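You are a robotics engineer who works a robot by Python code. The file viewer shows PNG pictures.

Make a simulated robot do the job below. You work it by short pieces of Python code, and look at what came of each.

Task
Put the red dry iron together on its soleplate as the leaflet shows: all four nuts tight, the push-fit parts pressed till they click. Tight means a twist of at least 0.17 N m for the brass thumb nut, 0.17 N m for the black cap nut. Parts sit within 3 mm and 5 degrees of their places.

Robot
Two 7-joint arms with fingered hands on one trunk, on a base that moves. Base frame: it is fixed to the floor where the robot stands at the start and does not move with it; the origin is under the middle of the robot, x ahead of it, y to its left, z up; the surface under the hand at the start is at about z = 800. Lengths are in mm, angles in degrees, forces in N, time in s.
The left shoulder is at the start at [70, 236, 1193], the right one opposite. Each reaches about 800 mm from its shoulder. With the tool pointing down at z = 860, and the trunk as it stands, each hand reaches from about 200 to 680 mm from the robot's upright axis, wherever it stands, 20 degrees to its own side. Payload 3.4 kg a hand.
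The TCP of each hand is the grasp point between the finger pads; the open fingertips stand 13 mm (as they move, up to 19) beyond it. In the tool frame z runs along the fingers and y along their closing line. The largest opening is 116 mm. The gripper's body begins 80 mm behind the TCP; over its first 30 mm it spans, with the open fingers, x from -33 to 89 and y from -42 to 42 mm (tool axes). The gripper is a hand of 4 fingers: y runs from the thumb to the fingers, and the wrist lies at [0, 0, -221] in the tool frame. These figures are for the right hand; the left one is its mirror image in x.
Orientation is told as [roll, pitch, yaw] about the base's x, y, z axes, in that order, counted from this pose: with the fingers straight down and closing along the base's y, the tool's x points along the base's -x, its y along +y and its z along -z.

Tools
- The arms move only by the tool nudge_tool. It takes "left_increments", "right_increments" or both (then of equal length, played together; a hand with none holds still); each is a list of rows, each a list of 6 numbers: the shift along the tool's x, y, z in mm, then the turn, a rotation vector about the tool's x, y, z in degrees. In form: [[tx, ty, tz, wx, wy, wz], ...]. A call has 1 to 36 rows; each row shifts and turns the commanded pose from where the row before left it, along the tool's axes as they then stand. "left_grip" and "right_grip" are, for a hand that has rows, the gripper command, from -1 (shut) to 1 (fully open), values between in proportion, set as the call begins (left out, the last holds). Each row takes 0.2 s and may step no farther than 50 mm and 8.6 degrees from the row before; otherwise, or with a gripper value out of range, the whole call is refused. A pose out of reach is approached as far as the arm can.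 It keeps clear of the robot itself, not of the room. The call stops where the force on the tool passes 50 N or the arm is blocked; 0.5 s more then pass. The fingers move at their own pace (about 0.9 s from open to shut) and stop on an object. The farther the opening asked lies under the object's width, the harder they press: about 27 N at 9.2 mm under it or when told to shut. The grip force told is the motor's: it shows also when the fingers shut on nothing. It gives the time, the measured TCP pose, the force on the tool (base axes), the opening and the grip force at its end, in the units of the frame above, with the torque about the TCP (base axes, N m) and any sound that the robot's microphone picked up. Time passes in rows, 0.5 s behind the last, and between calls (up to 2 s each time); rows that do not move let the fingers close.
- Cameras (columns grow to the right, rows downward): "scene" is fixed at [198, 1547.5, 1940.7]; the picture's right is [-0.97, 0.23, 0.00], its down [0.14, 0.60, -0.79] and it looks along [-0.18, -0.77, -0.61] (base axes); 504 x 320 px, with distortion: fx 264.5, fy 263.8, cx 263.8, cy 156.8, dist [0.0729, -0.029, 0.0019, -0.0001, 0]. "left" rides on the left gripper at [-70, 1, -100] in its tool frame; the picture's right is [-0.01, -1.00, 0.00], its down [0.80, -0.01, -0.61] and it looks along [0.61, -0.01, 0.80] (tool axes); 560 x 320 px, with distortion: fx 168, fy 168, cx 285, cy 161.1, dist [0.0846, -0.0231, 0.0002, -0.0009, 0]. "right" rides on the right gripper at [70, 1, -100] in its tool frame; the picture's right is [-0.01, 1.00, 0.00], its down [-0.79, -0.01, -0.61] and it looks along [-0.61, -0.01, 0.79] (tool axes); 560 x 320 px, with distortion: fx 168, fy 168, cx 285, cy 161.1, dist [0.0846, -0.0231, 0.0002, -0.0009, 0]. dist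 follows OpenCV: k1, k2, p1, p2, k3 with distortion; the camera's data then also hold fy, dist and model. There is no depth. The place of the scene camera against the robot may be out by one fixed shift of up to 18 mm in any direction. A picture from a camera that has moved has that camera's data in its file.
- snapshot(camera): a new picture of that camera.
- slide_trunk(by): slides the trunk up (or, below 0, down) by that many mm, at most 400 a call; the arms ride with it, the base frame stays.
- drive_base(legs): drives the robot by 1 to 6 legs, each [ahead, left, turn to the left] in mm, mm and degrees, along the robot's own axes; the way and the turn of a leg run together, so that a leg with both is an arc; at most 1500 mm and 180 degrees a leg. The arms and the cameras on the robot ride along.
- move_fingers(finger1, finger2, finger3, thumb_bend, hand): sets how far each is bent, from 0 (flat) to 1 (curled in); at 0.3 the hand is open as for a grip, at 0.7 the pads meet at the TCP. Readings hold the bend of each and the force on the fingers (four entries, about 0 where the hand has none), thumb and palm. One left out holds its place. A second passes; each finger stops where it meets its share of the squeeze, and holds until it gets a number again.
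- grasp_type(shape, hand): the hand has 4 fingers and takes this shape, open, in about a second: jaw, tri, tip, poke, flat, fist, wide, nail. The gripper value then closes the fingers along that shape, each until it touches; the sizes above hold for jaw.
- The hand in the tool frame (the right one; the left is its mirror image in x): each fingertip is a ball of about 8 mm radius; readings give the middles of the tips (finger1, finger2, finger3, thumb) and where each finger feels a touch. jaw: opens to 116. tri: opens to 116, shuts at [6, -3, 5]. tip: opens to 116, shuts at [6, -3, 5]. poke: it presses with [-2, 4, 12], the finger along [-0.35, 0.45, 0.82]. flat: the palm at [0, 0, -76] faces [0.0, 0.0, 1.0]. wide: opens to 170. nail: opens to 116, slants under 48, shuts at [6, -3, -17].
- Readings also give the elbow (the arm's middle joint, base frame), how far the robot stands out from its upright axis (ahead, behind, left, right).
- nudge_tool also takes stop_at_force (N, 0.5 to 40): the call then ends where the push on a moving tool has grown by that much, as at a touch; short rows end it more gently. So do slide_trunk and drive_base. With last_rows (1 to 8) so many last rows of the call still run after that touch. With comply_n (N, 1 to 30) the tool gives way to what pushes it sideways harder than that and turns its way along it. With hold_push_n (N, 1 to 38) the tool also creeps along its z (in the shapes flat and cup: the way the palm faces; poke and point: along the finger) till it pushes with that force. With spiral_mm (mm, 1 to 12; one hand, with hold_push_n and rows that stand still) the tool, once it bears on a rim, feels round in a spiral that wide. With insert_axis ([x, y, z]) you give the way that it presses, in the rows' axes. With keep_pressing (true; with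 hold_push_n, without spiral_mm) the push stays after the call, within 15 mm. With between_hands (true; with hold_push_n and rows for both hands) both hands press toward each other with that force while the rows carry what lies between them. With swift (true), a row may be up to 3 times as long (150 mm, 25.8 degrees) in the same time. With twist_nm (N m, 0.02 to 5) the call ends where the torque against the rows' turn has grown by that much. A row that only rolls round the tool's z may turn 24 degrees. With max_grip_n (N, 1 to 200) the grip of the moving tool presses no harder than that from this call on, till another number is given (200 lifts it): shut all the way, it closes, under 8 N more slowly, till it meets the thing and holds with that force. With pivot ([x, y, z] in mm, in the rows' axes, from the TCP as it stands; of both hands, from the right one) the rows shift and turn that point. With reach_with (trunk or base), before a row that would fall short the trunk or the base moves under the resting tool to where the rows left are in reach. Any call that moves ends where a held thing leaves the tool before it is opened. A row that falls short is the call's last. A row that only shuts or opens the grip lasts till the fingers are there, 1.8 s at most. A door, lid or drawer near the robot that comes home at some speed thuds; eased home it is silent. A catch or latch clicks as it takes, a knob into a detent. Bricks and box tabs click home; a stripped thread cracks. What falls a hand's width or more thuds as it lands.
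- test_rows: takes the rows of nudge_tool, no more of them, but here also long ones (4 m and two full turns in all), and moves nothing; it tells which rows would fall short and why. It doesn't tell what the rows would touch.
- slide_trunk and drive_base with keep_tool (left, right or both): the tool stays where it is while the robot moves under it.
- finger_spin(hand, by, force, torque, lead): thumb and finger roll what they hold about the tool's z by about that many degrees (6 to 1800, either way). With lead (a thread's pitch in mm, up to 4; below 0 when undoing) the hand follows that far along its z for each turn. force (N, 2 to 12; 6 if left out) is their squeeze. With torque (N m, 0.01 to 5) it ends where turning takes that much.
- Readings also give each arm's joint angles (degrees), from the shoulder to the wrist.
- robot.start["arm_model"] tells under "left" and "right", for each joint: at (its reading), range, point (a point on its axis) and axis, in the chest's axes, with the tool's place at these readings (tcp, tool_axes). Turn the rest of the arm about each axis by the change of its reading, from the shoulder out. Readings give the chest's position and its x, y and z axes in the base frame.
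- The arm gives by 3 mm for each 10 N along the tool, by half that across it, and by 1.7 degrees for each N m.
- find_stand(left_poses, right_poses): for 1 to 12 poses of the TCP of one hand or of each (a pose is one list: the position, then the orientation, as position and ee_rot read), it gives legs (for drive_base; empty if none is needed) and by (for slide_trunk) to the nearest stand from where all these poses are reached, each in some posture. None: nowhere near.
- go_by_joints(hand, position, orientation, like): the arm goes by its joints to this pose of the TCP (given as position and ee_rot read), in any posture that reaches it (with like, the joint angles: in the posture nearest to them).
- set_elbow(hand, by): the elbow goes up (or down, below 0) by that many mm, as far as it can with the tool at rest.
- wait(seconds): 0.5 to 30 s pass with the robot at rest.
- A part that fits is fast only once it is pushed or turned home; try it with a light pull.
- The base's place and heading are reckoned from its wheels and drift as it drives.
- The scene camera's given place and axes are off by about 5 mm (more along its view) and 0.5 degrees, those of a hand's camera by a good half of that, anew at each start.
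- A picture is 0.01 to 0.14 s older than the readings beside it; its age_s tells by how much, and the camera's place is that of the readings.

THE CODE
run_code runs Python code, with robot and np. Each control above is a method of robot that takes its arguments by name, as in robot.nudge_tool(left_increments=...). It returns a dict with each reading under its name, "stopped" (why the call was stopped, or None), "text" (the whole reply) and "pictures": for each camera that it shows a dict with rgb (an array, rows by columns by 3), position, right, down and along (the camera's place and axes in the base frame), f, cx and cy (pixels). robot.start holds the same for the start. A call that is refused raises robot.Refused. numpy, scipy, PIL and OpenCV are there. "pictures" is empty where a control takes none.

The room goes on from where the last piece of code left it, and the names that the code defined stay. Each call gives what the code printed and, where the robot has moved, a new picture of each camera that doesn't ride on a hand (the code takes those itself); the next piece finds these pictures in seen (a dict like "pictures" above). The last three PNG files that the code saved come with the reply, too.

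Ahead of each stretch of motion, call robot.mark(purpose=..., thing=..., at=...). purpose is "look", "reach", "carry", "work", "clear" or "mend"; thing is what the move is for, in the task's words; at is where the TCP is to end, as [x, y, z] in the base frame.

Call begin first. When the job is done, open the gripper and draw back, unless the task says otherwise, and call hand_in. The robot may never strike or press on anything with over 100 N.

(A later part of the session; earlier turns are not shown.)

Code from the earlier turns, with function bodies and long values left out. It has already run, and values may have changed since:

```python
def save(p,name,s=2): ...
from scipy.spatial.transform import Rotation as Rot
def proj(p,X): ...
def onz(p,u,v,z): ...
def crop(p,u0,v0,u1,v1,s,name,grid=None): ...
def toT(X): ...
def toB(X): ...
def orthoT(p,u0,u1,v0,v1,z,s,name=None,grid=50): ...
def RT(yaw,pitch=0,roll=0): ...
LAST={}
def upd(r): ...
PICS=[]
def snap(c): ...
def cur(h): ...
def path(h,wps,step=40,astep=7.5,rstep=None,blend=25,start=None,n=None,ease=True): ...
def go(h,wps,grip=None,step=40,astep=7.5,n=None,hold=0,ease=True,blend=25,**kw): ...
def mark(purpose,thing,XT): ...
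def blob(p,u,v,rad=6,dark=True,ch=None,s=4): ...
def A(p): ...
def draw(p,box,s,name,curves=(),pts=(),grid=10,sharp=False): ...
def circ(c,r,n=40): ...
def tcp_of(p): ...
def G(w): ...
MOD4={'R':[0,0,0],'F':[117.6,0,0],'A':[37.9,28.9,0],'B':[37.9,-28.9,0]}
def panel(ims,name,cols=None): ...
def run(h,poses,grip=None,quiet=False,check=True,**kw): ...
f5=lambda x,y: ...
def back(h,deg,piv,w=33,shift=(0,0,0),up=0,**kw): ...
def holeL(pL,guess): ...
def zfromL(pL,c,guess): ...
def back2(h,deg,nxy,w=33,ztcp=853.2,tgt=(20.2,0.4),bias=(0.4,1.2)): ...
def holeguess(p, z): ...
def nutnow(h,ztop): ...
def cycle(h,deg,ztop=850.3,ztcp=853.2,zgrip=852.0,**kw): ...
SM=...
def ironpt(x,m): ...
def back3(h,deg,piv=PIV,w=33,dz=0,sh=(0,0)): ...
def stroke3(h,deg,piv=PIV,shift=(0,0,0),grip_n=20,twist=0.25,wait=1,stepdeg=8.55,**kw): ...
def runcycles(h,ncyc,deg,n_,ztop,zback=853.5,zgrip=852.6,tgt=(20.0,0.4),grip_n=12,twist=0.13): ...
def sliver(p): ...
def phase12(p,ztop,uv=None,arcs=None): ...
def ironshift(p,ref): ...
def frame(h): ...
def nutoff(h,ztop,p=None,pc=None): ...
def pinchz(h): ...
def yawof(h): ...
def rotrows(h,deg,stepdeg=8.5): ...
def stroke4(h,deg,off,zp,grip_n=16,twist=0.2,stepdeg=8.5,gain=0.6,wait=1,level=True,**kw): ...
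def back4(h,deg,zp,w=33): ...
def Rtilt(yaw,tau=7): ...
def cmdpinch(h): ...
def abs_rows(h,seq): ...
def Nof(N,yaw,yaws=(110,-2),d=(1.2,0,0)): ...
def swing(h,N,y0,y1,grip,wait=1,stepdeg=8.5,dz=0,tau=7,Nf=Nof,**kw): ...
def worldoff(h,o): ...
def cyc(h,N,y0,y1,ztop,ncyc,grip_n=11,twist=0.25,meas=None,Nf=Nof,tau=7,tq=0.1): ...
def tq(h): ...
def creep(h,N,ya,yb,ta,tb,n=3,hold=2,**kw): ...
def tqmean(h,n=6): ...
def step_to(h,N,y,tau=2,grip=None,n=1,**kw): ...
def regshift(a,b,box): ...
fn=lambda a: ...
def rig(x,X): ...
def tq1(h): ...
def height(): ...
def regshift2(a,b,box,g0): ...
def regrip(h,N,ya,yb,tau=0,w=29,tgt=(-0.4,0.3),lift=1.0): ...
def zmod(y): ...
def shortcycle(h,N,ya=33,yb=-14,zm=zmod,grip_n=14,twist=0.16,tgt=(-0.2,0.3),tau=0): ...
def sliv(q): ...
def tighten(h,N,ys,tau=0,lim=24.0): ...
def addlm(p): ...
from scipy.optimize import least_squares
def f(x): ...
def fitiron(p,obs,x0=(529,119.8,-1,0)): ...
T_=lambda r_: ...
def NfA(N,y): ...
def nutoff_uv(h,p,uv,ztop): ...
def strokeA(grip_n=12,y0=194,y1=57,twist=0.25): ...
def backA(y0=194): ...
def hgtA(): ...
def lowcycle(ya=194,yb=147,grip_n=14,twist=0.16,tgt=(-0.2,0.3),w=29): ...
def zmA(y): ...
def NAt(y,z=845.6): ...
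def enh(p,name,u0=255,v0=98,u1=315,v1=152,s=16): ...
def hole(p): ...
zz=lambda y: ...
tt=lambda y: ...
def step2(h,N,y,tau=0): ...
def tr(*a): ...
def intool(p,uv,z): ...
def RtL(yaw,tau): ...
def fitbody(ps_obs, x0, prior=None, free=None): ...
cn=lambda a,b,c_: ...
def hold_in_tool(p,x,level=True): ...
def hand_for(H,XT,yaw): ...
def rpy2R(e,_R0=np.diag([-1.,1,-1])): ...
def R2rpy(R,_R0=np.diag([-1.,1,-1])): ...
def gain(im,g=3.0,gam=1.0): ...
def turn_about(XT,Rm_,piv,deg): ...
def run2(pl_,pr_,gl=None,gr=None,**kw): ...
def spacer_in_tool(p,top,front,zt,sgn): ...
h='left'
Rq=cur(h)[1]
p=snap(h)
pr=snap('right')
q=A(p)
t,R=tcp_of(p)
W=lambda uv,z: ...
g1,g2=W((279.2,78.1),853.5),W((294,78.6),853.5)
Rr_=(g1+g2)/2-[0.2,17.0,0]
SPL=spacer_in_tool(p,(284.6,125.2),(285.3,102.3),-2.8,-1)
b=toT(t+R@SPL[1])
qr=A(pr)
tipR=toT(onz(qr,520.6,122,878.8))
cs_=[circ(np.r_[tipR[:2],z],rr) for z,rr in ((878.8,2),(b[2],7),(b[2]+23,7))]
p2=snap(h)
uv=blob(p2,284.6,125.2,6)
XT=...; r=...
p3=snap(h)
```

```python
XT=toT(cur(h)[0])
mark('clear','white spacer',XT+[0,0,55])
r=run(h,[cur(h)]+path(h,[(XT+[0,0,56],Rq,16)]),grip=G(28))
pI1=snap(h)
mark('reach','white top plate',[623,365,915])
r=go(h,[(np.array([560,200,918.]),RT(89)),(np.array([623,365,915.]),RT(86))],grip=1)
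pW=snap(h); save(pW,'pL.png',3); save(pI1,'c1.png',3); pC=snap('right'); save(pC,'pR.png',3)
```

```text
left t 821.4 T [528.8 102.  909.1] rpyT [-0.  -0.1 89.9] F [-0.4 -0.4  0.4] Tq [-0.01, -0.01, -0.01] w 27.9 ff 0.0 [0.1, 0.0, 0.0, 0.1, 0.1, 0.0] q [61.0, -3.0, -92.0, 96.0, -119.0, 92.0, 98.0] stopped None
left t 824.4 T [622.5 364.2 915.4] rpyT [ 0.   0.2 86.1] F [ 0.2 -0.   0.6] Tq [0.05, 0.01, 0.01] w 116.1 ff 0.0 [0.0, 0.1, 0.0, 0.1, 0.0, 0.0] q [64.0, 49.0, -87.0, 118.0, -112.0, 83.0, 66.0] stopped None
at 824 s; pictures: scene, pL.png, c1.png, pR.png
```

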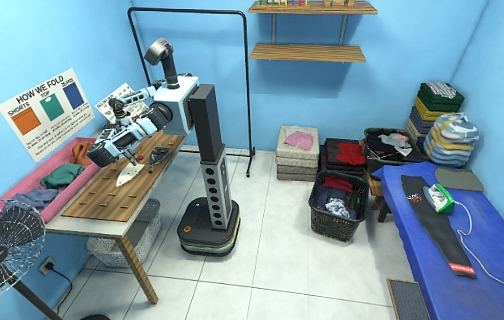

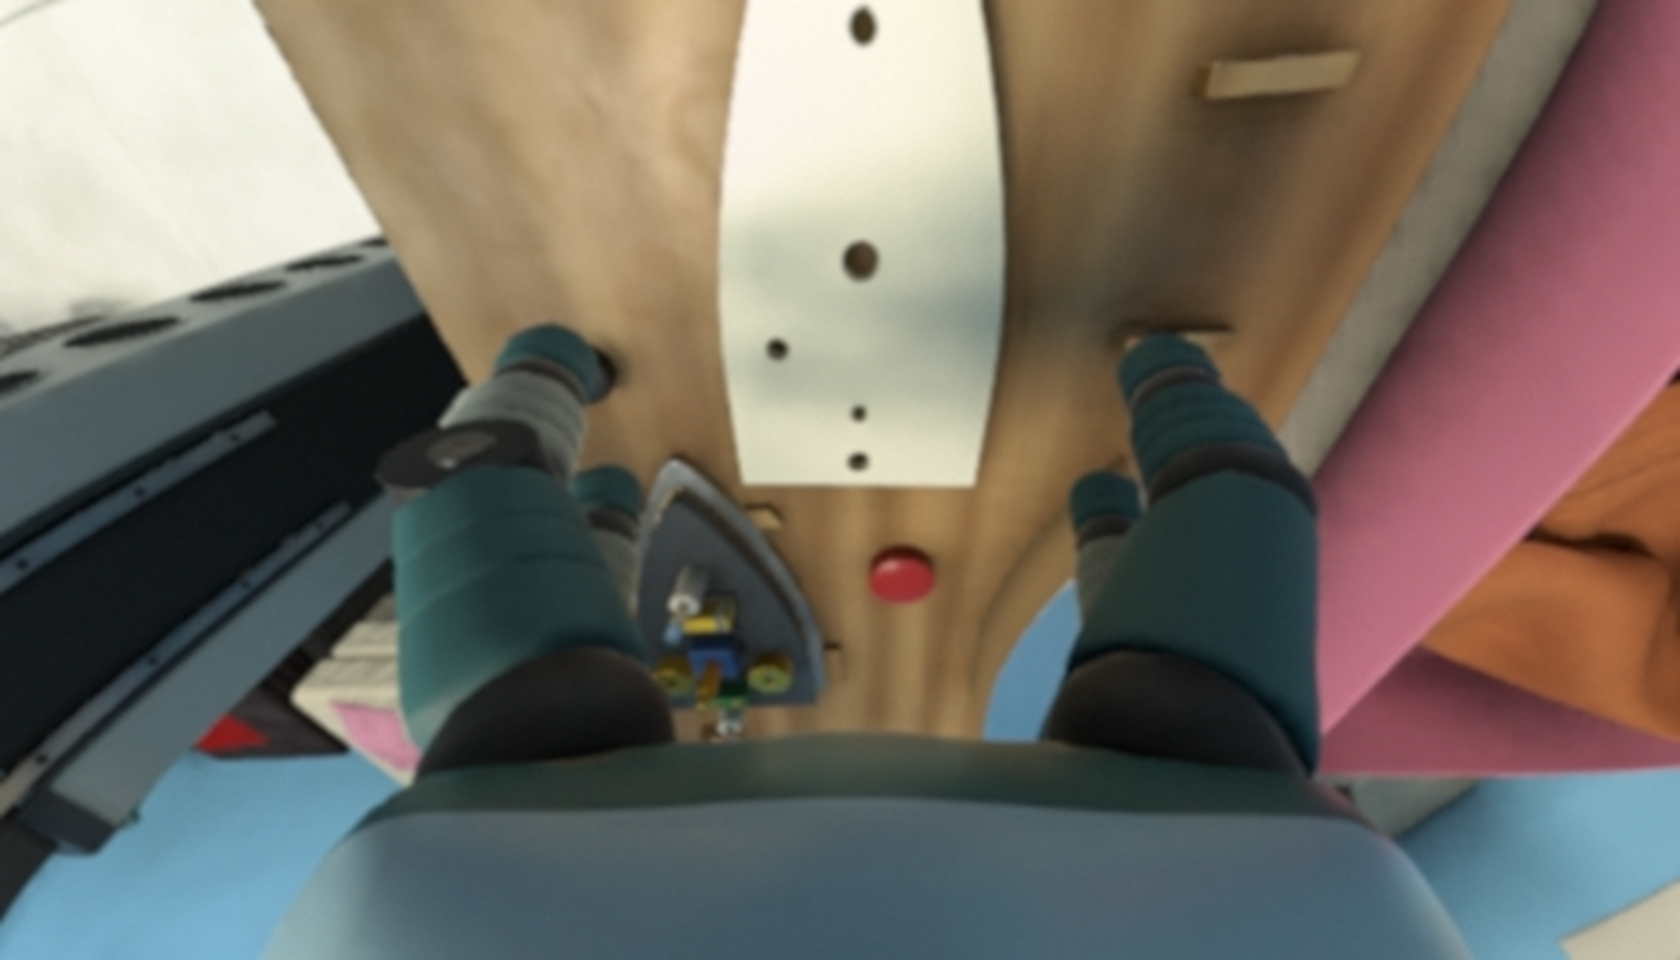

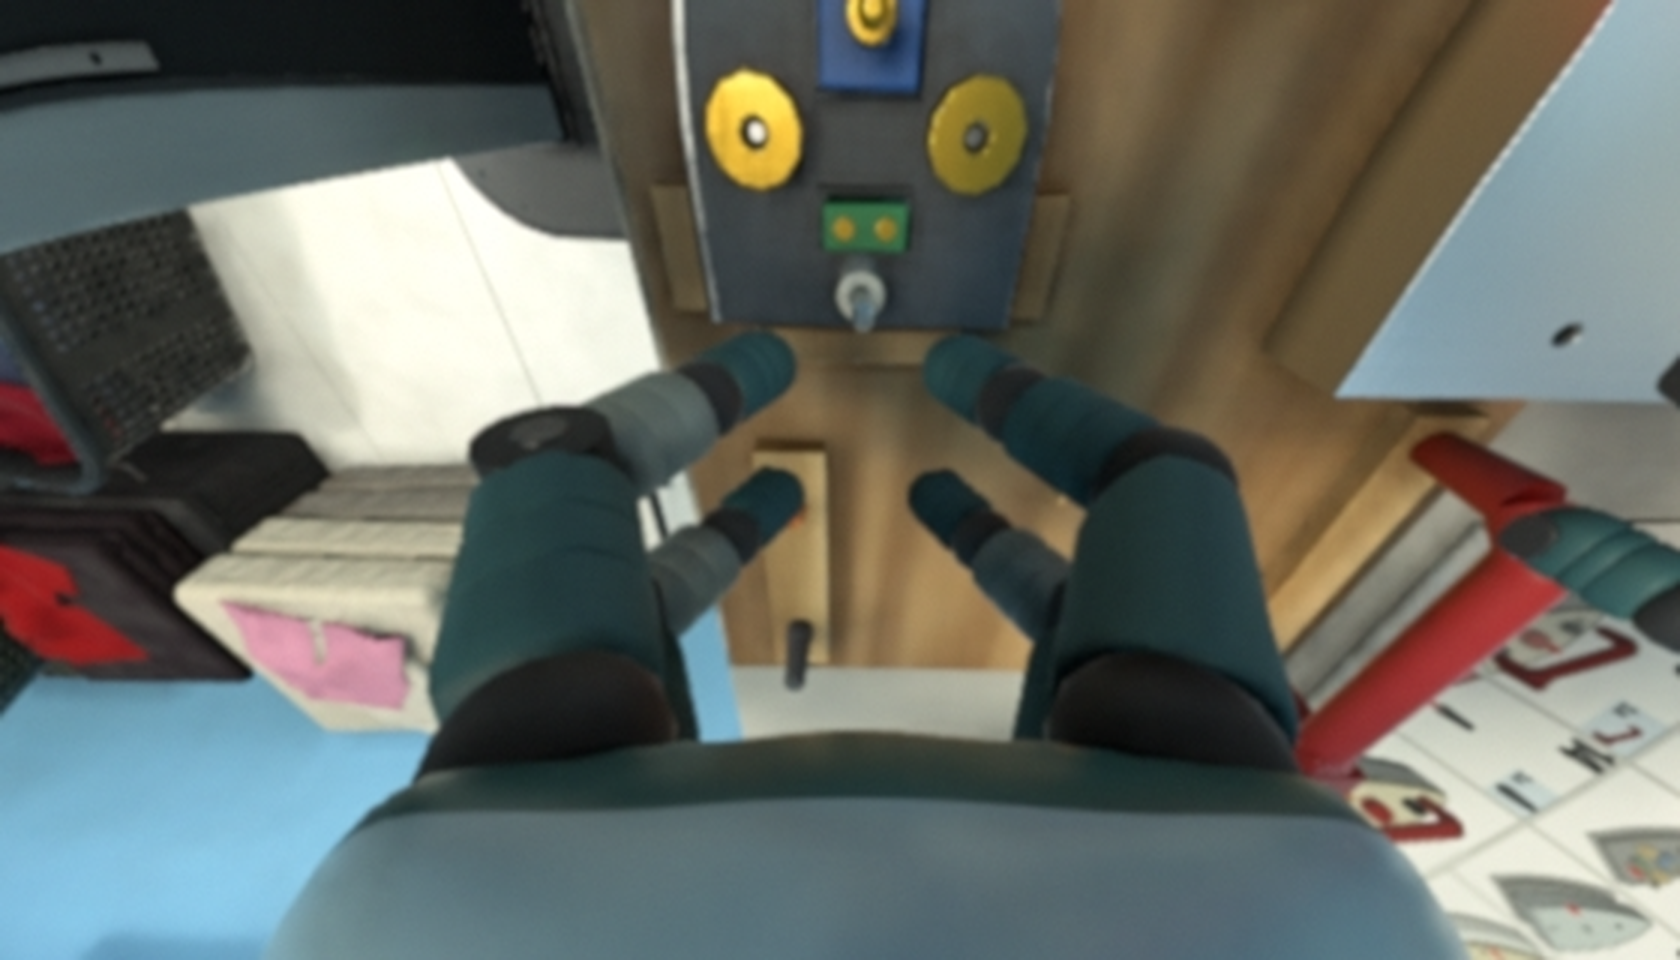

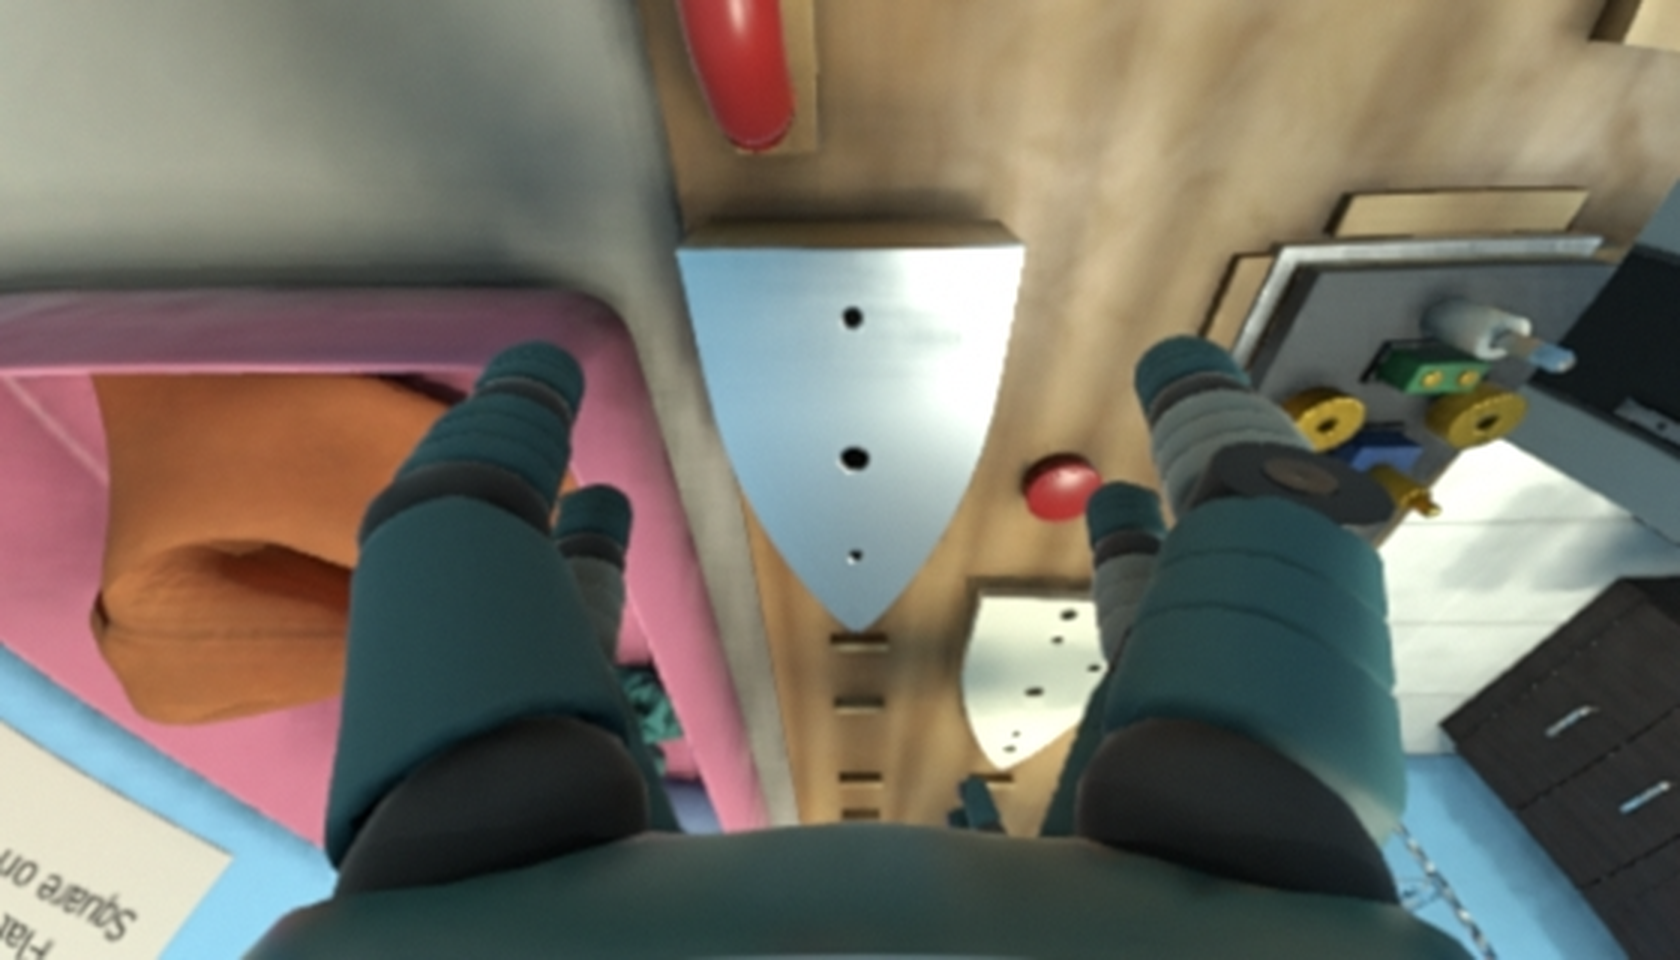

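```python
q=A(pC); W=lambda uv,z: toT(onz(q,*uv,z))
orthoT(q,670,830,60,310,853,5,'c1.png',10)
hs={k:W(blob(pC,*uv,6),853) for k,uv in (('R',(284,105.5)),('C',(284.5,152.5)),('F',(285,185)))}; print(hs,np.linalg.norm(hs['R']-hs['F']),np.linalg.norm(hs['R']-hs['C']))
print(MOD4)
```

```text
{'R': array([743.6, 106.3, 853. ]), 'C': array([744.5, 166.6, 853. ]), 'F': array([745.5, 225. , 853. ])} 118.64537193202699 60.26240993936448
{'R': [0, 0, 0], 'F': [117.6, 0, 0], 'A': [37.9, 28.9, 0], 'B': [37.9, -28.9, 0]}
at 824 s; pictures: c1.png
```

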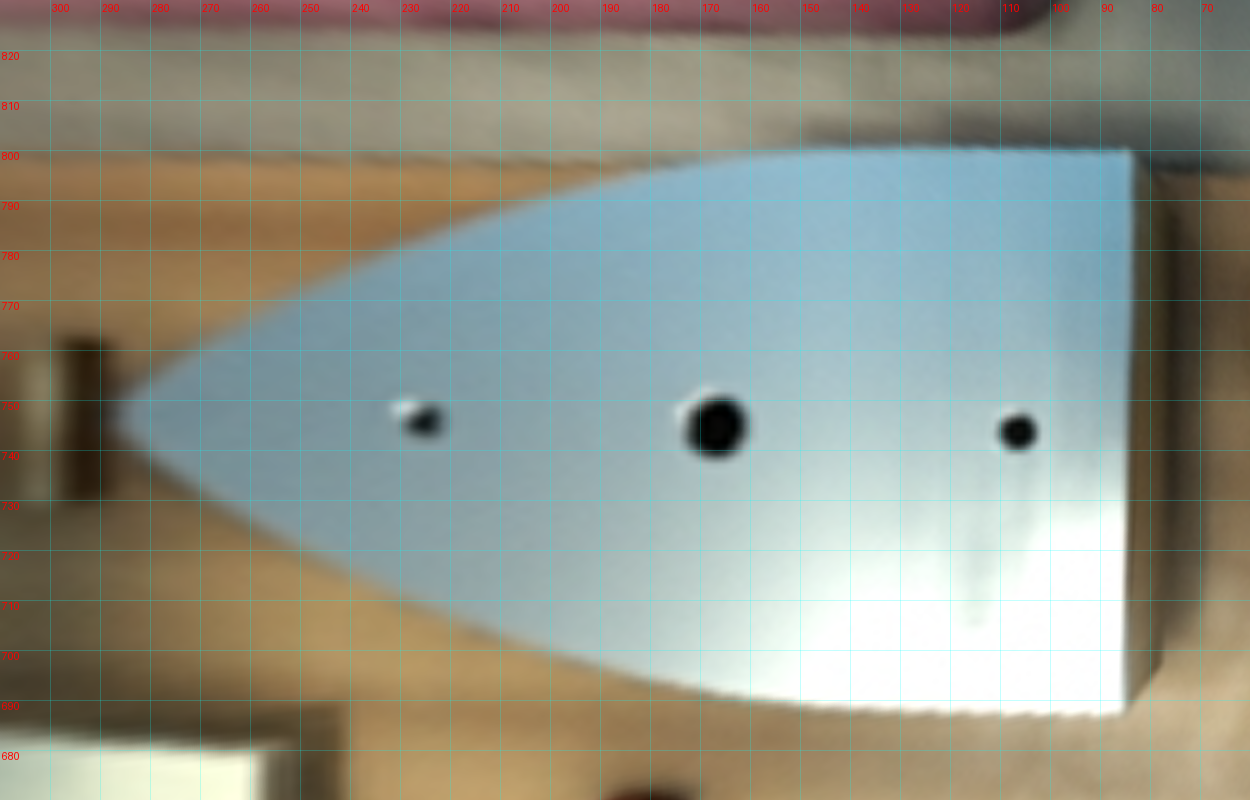

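```python
h='right'
GW=lambda w: w/85-1
mark('reach','steel cover',[744.3,143,848])
r=upd(robot.grasp_type(shape='wide',hand=h)); print(LAST[h+'_fingertips'])
Rc_=RT(89.1)
r=go(h,[(np.array([744.3,143,885.]),Rc_)],grip=GW(130),max_grip_n=200); print(LAST[h+'_fingertips'])
p=snap(h); save(p,'pR.png',3)
```

```text
[[18.6, 93.3, -12.2], [-19.2, 91.0, -11.2], [-18.9, -94.5, -12.9], [18.4, -92.4, -12.2]]
right t 826.4 T [740.1 143.7 885.6] rpyT [ 0.  -0.2 89. ] F [ 0.1 -0.4 -0.7] Tq [-0.0, -0.02, -0.01] w 107.3 ff 0.1 [0.0, 0.0, 0.0, 0.1, 0.1, 0.1] q [64.0, 20.0, -82.0, 77.0, -114.0, 83.0, 57.0] stopped None
[[18.8, 59.8, 5.1], [-19.6, 59.5, 6.9], [-19.1, -60.4, 4.8], [17.7, -61.7, 5.6]]
at 826 s; pictures: scene, pR.png
```

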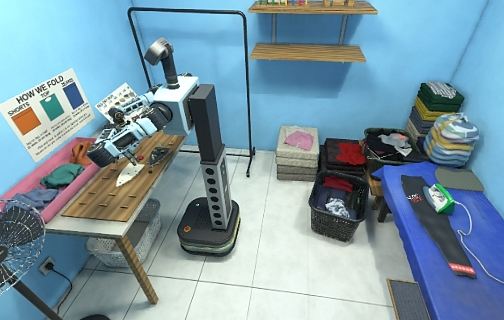

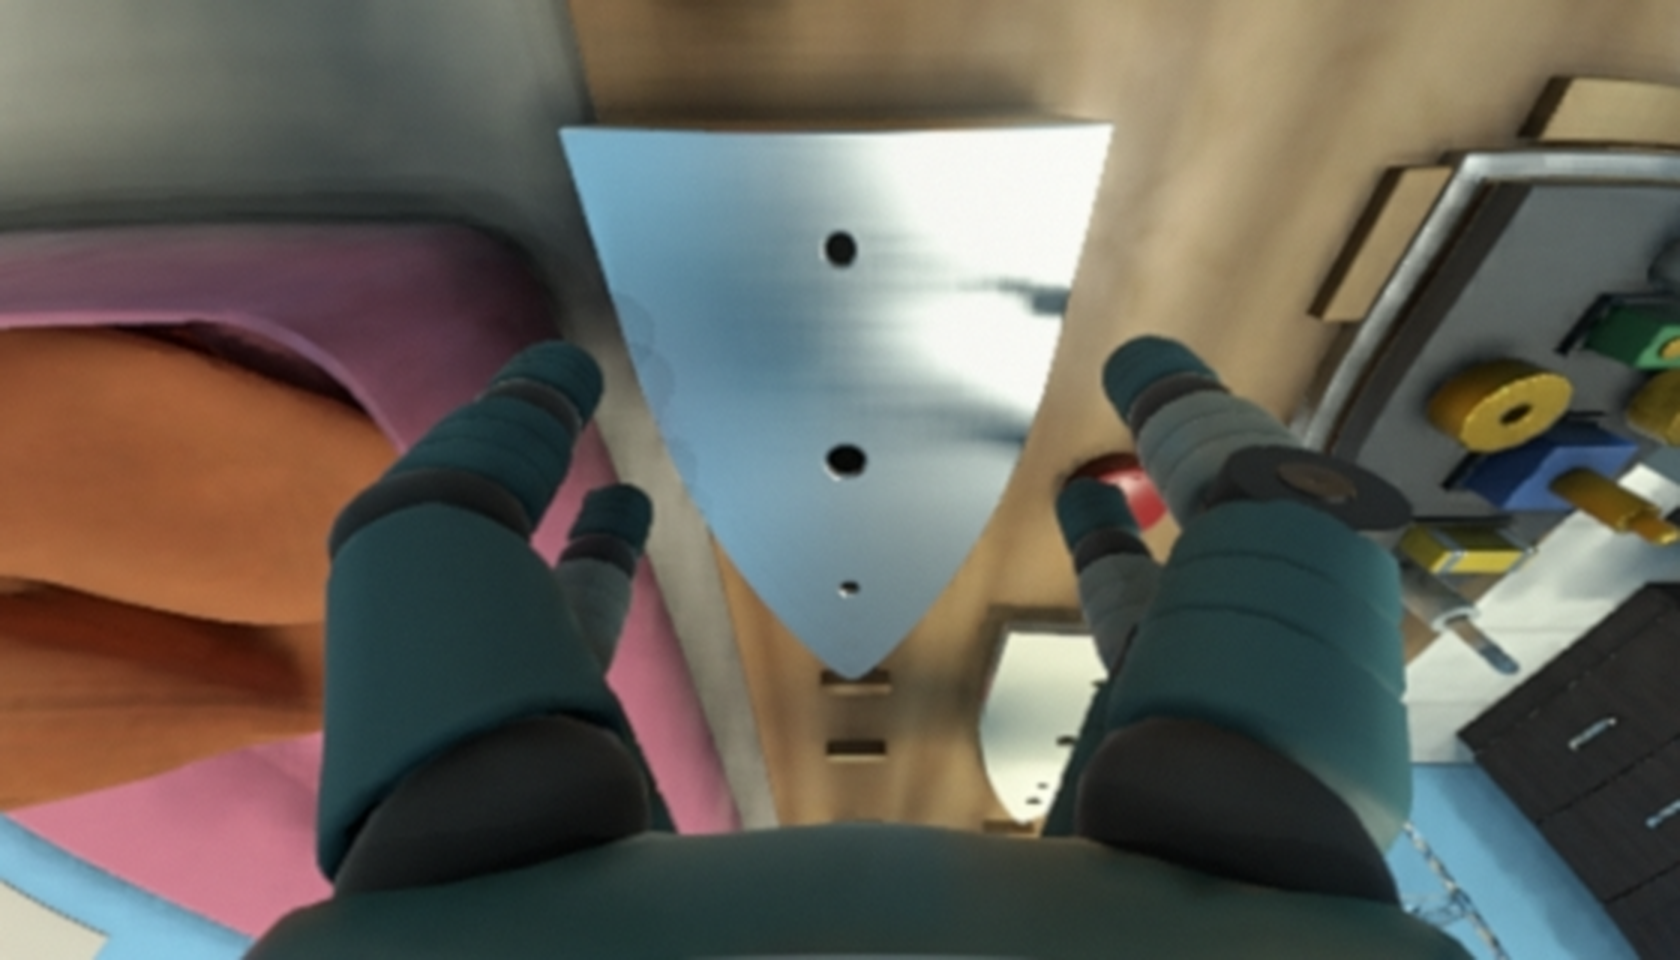

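```python
q=A(p); t,R=tcp_of(p); W=lambda uv,z: toT(onz(q,*uv,z))
hs={k:W(blob(p,*uv,7),854) for k,uv in (('R',(280,83)),('C',(281.5,153)),('F',(283,195.5)))}; print(hs,np.linalg.norm(hs['R']-hs['F']),toT(t))
ax=(hs['F']-hs['R'])/np.linalg.norm(hs['F']-hs['R']); tgt=hs['R']+36.5*ax; d=tgt-toT(t); print(d,np.degrees(np.arctan2(ax[1],ax[0])))
XT=toT(cur(h)[0]); X1=XT+[d[0],d[1],-10]
r=go(h,[(X1,Rc_)],n=4,grip=0.72); print(LAST[h+'_fingertips'])
```

```text
{'R': array([743.2, 105.3, 854. ]), 'C': array([744.1, 164.9, 854. ]), 'F': array([744.9, 223.3, 854. ])} 118.07351174083117 [740.7 143.2 885.5]
[  3.1  -1.4 -31.5] 89.16584460335781
right t 827.9 T [745.3 141.9 874.7] rpyT [ 0.  -0.2 89. ] F [-0.9  0.2 -0.1] Tq [0.03, 0.0, 0.0] w 145.8 ff 0.1 [0.0, 0.0, 0.0, 0.0, 0.1, 0.0] q [63.0, 19.0, -82.0, 74.0, -114.0, 82.0, 56.0] stopped None
[[19.0, 80.3, -3.9], [-19.0, 81.1, -5.0], [-19.5, -81.1, -5.8], [18.4, -80.9, -5.2]]
at 828 s; pictures: scene
```

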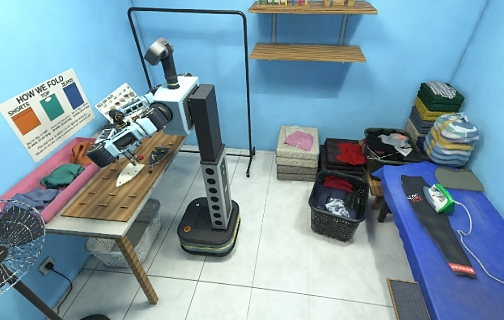

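```python
XT=toT(cur(h)[0])
r=go(h,[(XT+[-0.6,0,-6],Rc_)],n=2,hold=1,grip=0.58,ease=False); print(LAST[h+'_fingertips'])
assert 124<LAST[h+'_opening']<142 if h+'_opening' in LAST else True
print([k for k in LAST if k.startswith(h)])
```

```text
right t 829.0 T [745.  141.1 868.5] rpyT [ 0.  -0.3 89. ] F [-0.3 -0.   0.4] Tq [0.01, -0.03, -0.01] w 132.1 ff 0.0 [0.1, 0.0, 0.0, 0.1, 0.0, 0.0] q [63.0, 19.0, -82.0, 74.0, -114.0, 81.0, 56.0] stopped None
[[20.2, 75.4, -1.1], [-18.7, 75.1, -1.2], [-18.7, -74.4, 0.1], [17.9, -75.2, 0.5]]
['right_position', 'right_ee_rot', 'right_force', 'right_torque', 'right_grip_width', 'right_finger_force', 'right_shape', 'right_bend', 'right_finger forces', 'right_fingertips', 'right_joint angles', 'right_elbow', "right joints allow a turn about the tool's z of", 'right_mean force', 'right_touch']
at 829 s; pictures: scene
```

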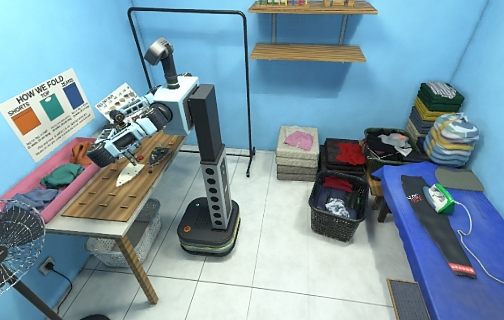

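```python
XT=toT(cur(h)[0])
r=go(h,[(XT+[0,0.5,-22],Rc_)],n=4,stop_at_force=5)
assert not r['stopped']
r=run(h,[cur(h)]*3,grip=0.0,max_grip_n=24); print(LAST[h+'_fingertips'],LAST[h+'_touch'])
p0=snap(h); save(p0,'pR.png',3)
```

```text
right t 830.4 T [744.3 143.2 845.9] rpyT [ 0.  -0.2 89. ] F [-0.4  0.3  0. ] Tq [0.01, 0.0, -0.03] w 132.9 ff 0.0 [0.0, 0.0, 0.0, 0.0, 0.0, 0.1] q [61.0, 18.0, -83.0, 70.0, -115.0, 78.0, 54.0] stopped None
right t 831.7 T [746.1 143.6 847.5] rpyT [ 0.1 -0.3 88.9] F [1.8 1.  2.8] Tq [-0.01, 0.14, -0.01] w 103.7 ff 25.0 [26.0, 25.1, 22.7, 0.0, 29.8, 0.1] q [61.0, 18.0, -83.0, 70.0, -115.0, 78.0, 54.0] stopped None
[[19.1, 64.4, 4.6], [-18.7, 61.1, 5.0], [-18.6, -56.4, 4.6], [16.8, -59.5, 5.2]] [[18.4, 58.6, -4.5], [-18.3, 55.2, -3.9], [-18.3, -52.1, -4.3], [18.8, -54.8, -3.8]]
at 832 s; pictures: scene, pR.png
```

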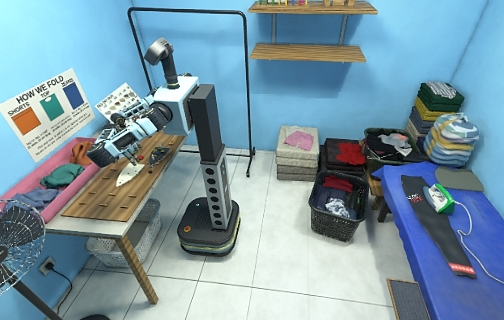

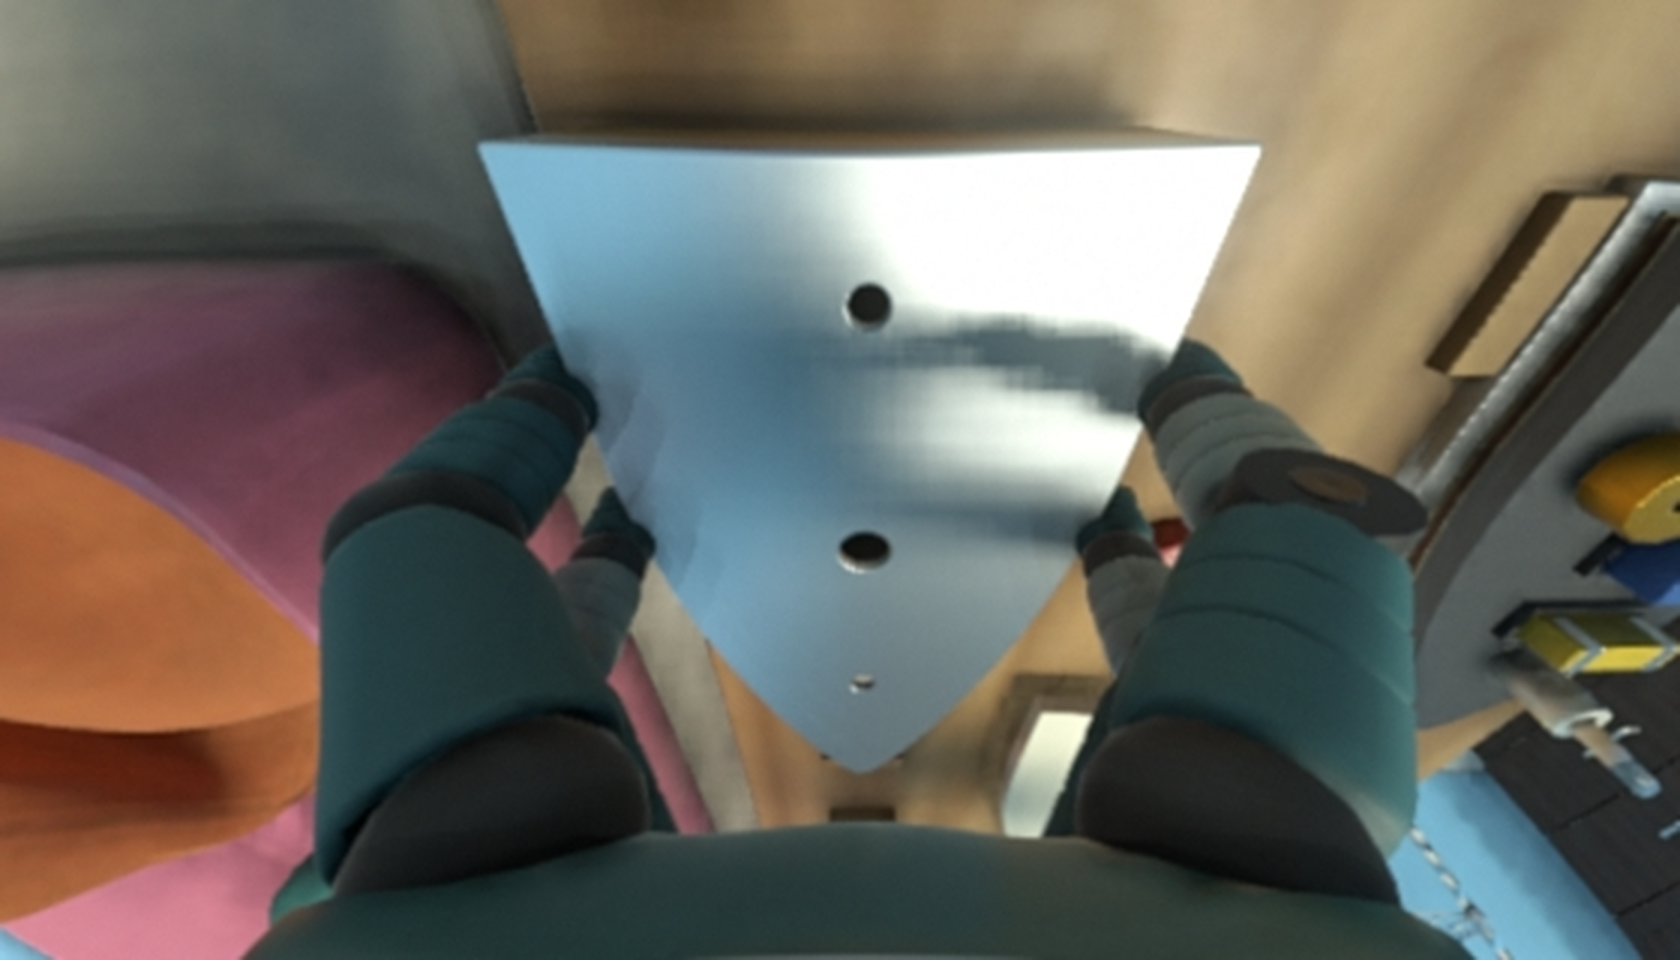

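```python
XT=toT(cur(h)[0])
mark('carry','steel cover',XT+[0,0,40])
r=go(h,[(XT+[0,0,40],Rc_,10)],hold=2); print(toT(LAST[h+'_mean force']),LAST[h+'_touch'])
p=snap(h); save(p,'pR.png',3)
for pp in (p0,p): print([np.round(blob(pp,*uv,8),1) for uv in ((289.5,101),(287.8,182.5))])
```

```text
right t 833.2 T [745.3 141.6 885.4] rpyT [-0.1 -0.2 89. ] F [-0.4  0.9 -0.8] Tq [-0.03, 0.02, 0.02] w 103.7 ff 24.2 [25.8, 25.7, 22.6, 0.0, 29.3, 0.1] q [64.0, 20.0, -82.0, 76.0, -114.0, 83.0, 56.0] stopped None
[ 0.3 -0.5 -0.7] [[19.4, 57.3, -4.9], [-17.8, 54.5, -4.1], [-18.0, -51.6, -3.0], [18.7, -54.0, -3.5]]
[array([289.3, 101.2]), array([288.1, 182.2])]
[array([289.3, 101.5]), array([287.6, 182. ])]
at 833 s; pictures: scene, pR.png
```

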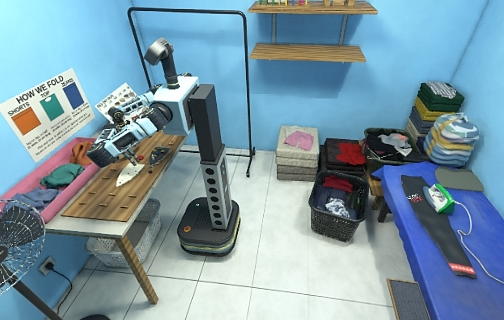

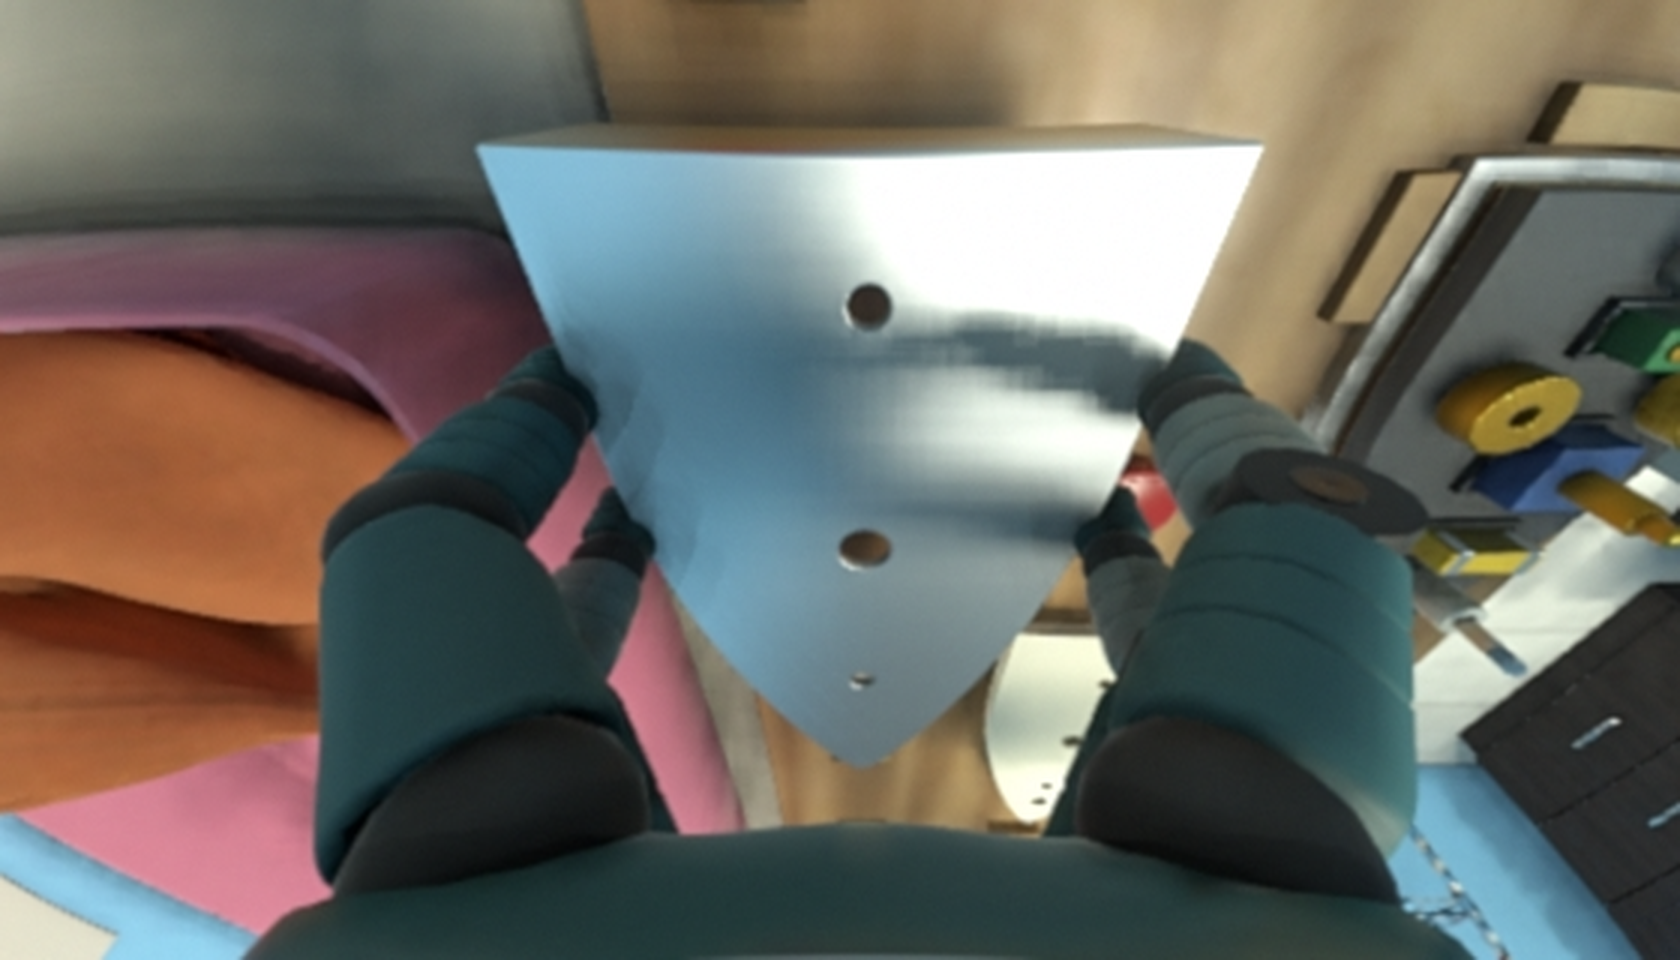

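```python
q=A(p); t,R=tcp_of(p)
panel([crop(p,uv[0]-12,uv[1]-12,uv[0]+12,uv[1]+12,12,None,5) for uv in ((289.3,101.5),(287.6,183),(287,227),(160,48),(420,47),(287,255))],'c1.png',6)
Xs_=np.array([612,152,928.]); mark('carry','steel cover',[530,155,856])
r=go(h,[(np.array([725,146,918.]),Rc_),(Xs_,Rc_)])
ps_=snap(h); save(ps_,'pR.png',3)
```

```text
right t 835.0 T [610.2 150.9 929. ] rpyT [ 0.  -0.2 89. ] F [-0.4 -0.5 -1. ] Tq [-0.09, 0.01, 0.01] w 103.7 ff 24.3 [25.6, 25.6, 22.5, 0.1, 29.1, 0.1] q [61.0, 32.0, -83.0, 113.0, -116.0, 92.0, 80.0] stopped None
at 835 s; pictures: scene, c1.png, pR.png
```

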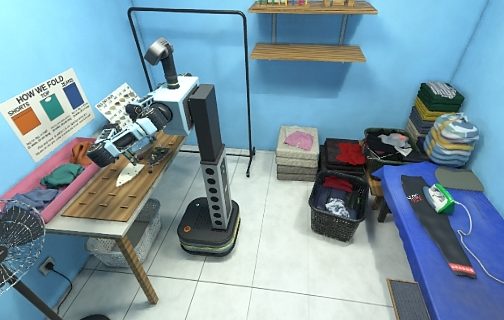

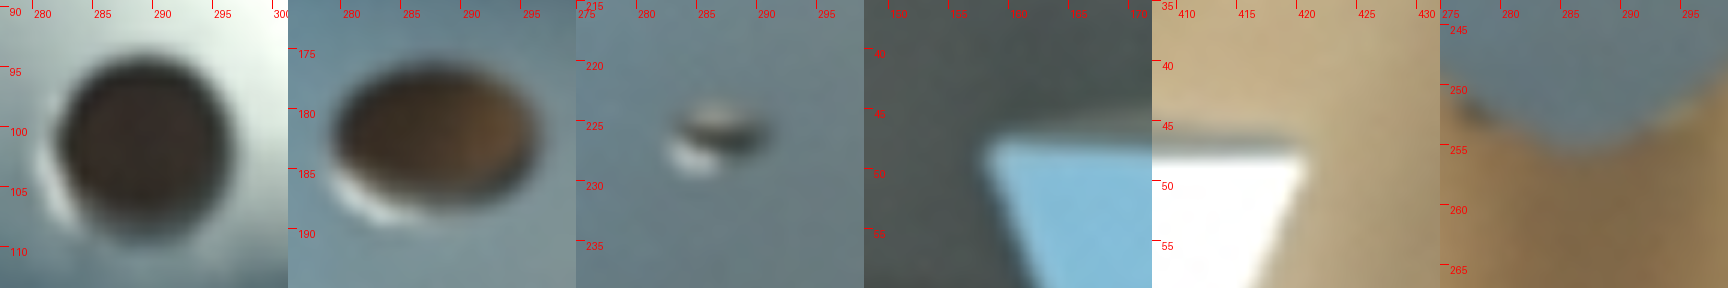

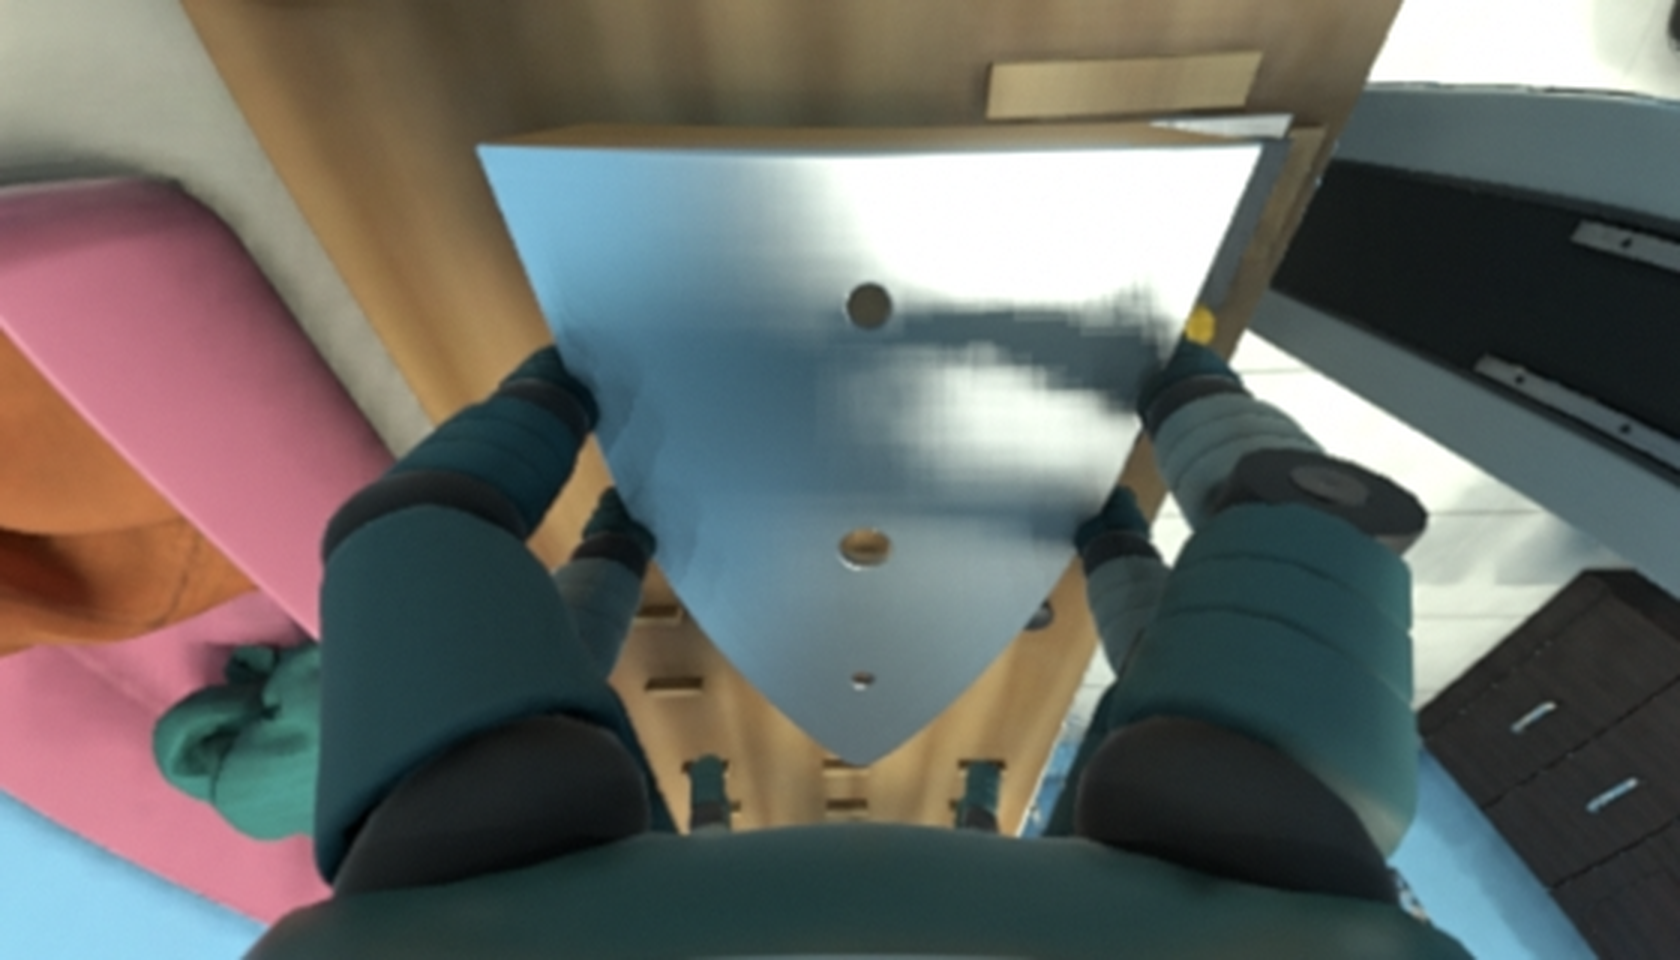

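```python
p=ps_; q=A(p); t,R=tcp_of(p)
panel([crop(p,uv[0]-12,uv[1]-12,uv[0]+12,uv[1]+12,12,None,5) for uv in ((289.3,101.5),(287.6,183),(287,227),(160,48),(420,47),(287,255))],'c1.png',6)
def fitplate(p,obs,ztool,x0=None,tsd=1.0,zsd=1.0):
    q=A(p); t,R=tcp_of(p); z0=toT(t)[2]-ztool
    def f(x):
        Rb=Rot.from_euler('xyz',x[3:6],degrees=True).as_matrix(); res=[]
        for m,uv in obs: res+=list((proj(q,toB(x[:3]+Rb@np.array(m(x[6:]) if callable(m) else m,float)))-uv)/0.4)
        return np.r_[res,(x[2]-z0)/zsd,x[3]/tsd,x[4]/tsd,(x[6:]-x0[6:])/2]
    x0=np.array(x0,float); x0[2]=z0; s=least_squares(f,x0); print('fit',np.round(s.x,1),'res',np.round(s.fun*0.4,1)); return s.x
obsC=[([0,0,0],(289.2,102.0)),([59.2,0,0],(287.8,182.6)),([117.7,0,0],(287.0,226.5)),(lambda s_:[-s_[0],-s_[1],0],(157.8,47.6)),(lambda s_:[-s_[0],s_[1],0],(421,48.2)),(lambda s_:[s_[2],0,0],(287,255.6))]
x=fitplate(p,obsC,-7,[toT(t)[0],toT(t)[1]-36,0,0,0,89,21.6,56,181])
HC=hold_in_tool(p,x,level=False); print(HC[0])
# iron from the right camera's earlier views
for pp,ob in ((pC,{'R':(520.6,122)}),): print(toT(onz(A(pp),*ob['R'],878.8)))
```

```text
fit [606.4 114.7 936.8  -0.6   0.5  88.4  21.7  55.8 178. ] res [-0.   0.2  0.  -0.3  0.1 -0.2  0.1  0.2  0.1 -0.2 -0.4  0.3  0.3 -0.2  0.2  0.  -0.  -0.6]
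[37.5  2.7 -7.8]
[528.1 121.5 878.8]
at 835 s; pictures: c1.png
```

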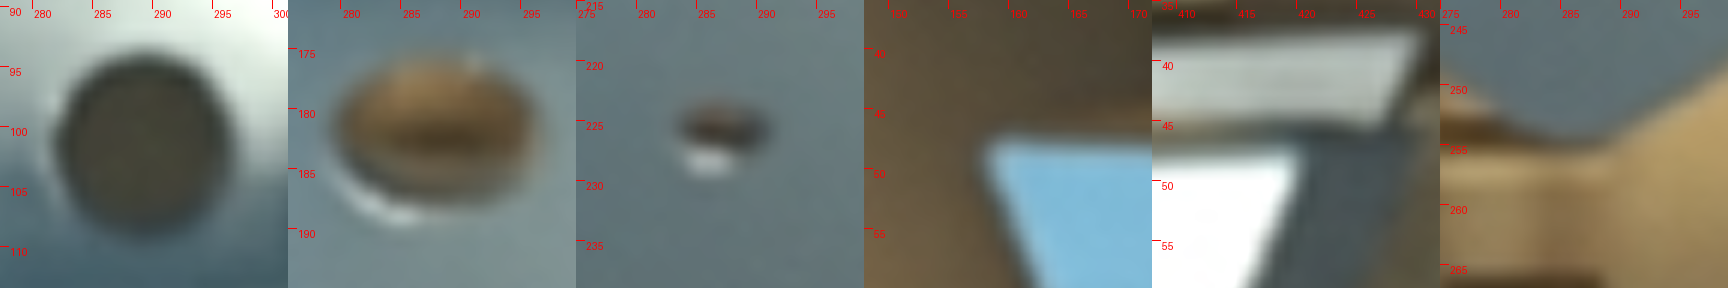

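```python
SM['C']=np.array([0,59.1,876.5]); SM['An']=np.array([-28.9,37.9,849.0])
pk=[x_ for x_ in PICS[-8:] if x_['cam']=='right' and abs(toT(tcp_of(x_)[0])[2]-885)<4]; print([x_['id'] for x_ in pk])
pa=pk[-1]
ims=[crop(pI1,uv[0]-12,max(0,uv[1]-12),uv[0]+12,max(0,uv[1]-12)+24,12,None,5) for uv in ((290,6),(287,105),(252,44),(325,45))]
ims+=[crop(pW,213,200,237,224,12,None,5),crop(pW,224,222,248,246,12,None,5)]
ims+=[crop(pa,uv[0]-12,uv[1]-12,uv[0]+12,uv[1]+12,12,None,5) for uv in ((503,220),(508,139),(548,175))]+[crop(pC,510,110,534,134,12,None,5),crop(pC,430,130,454,154,12,None,5),crop(pC,466,158,490,182,12,None,5)]
panel(ims,'c1.png',6)
```

```text
[437, 439]
at 835 s; pictures: c1.png
```

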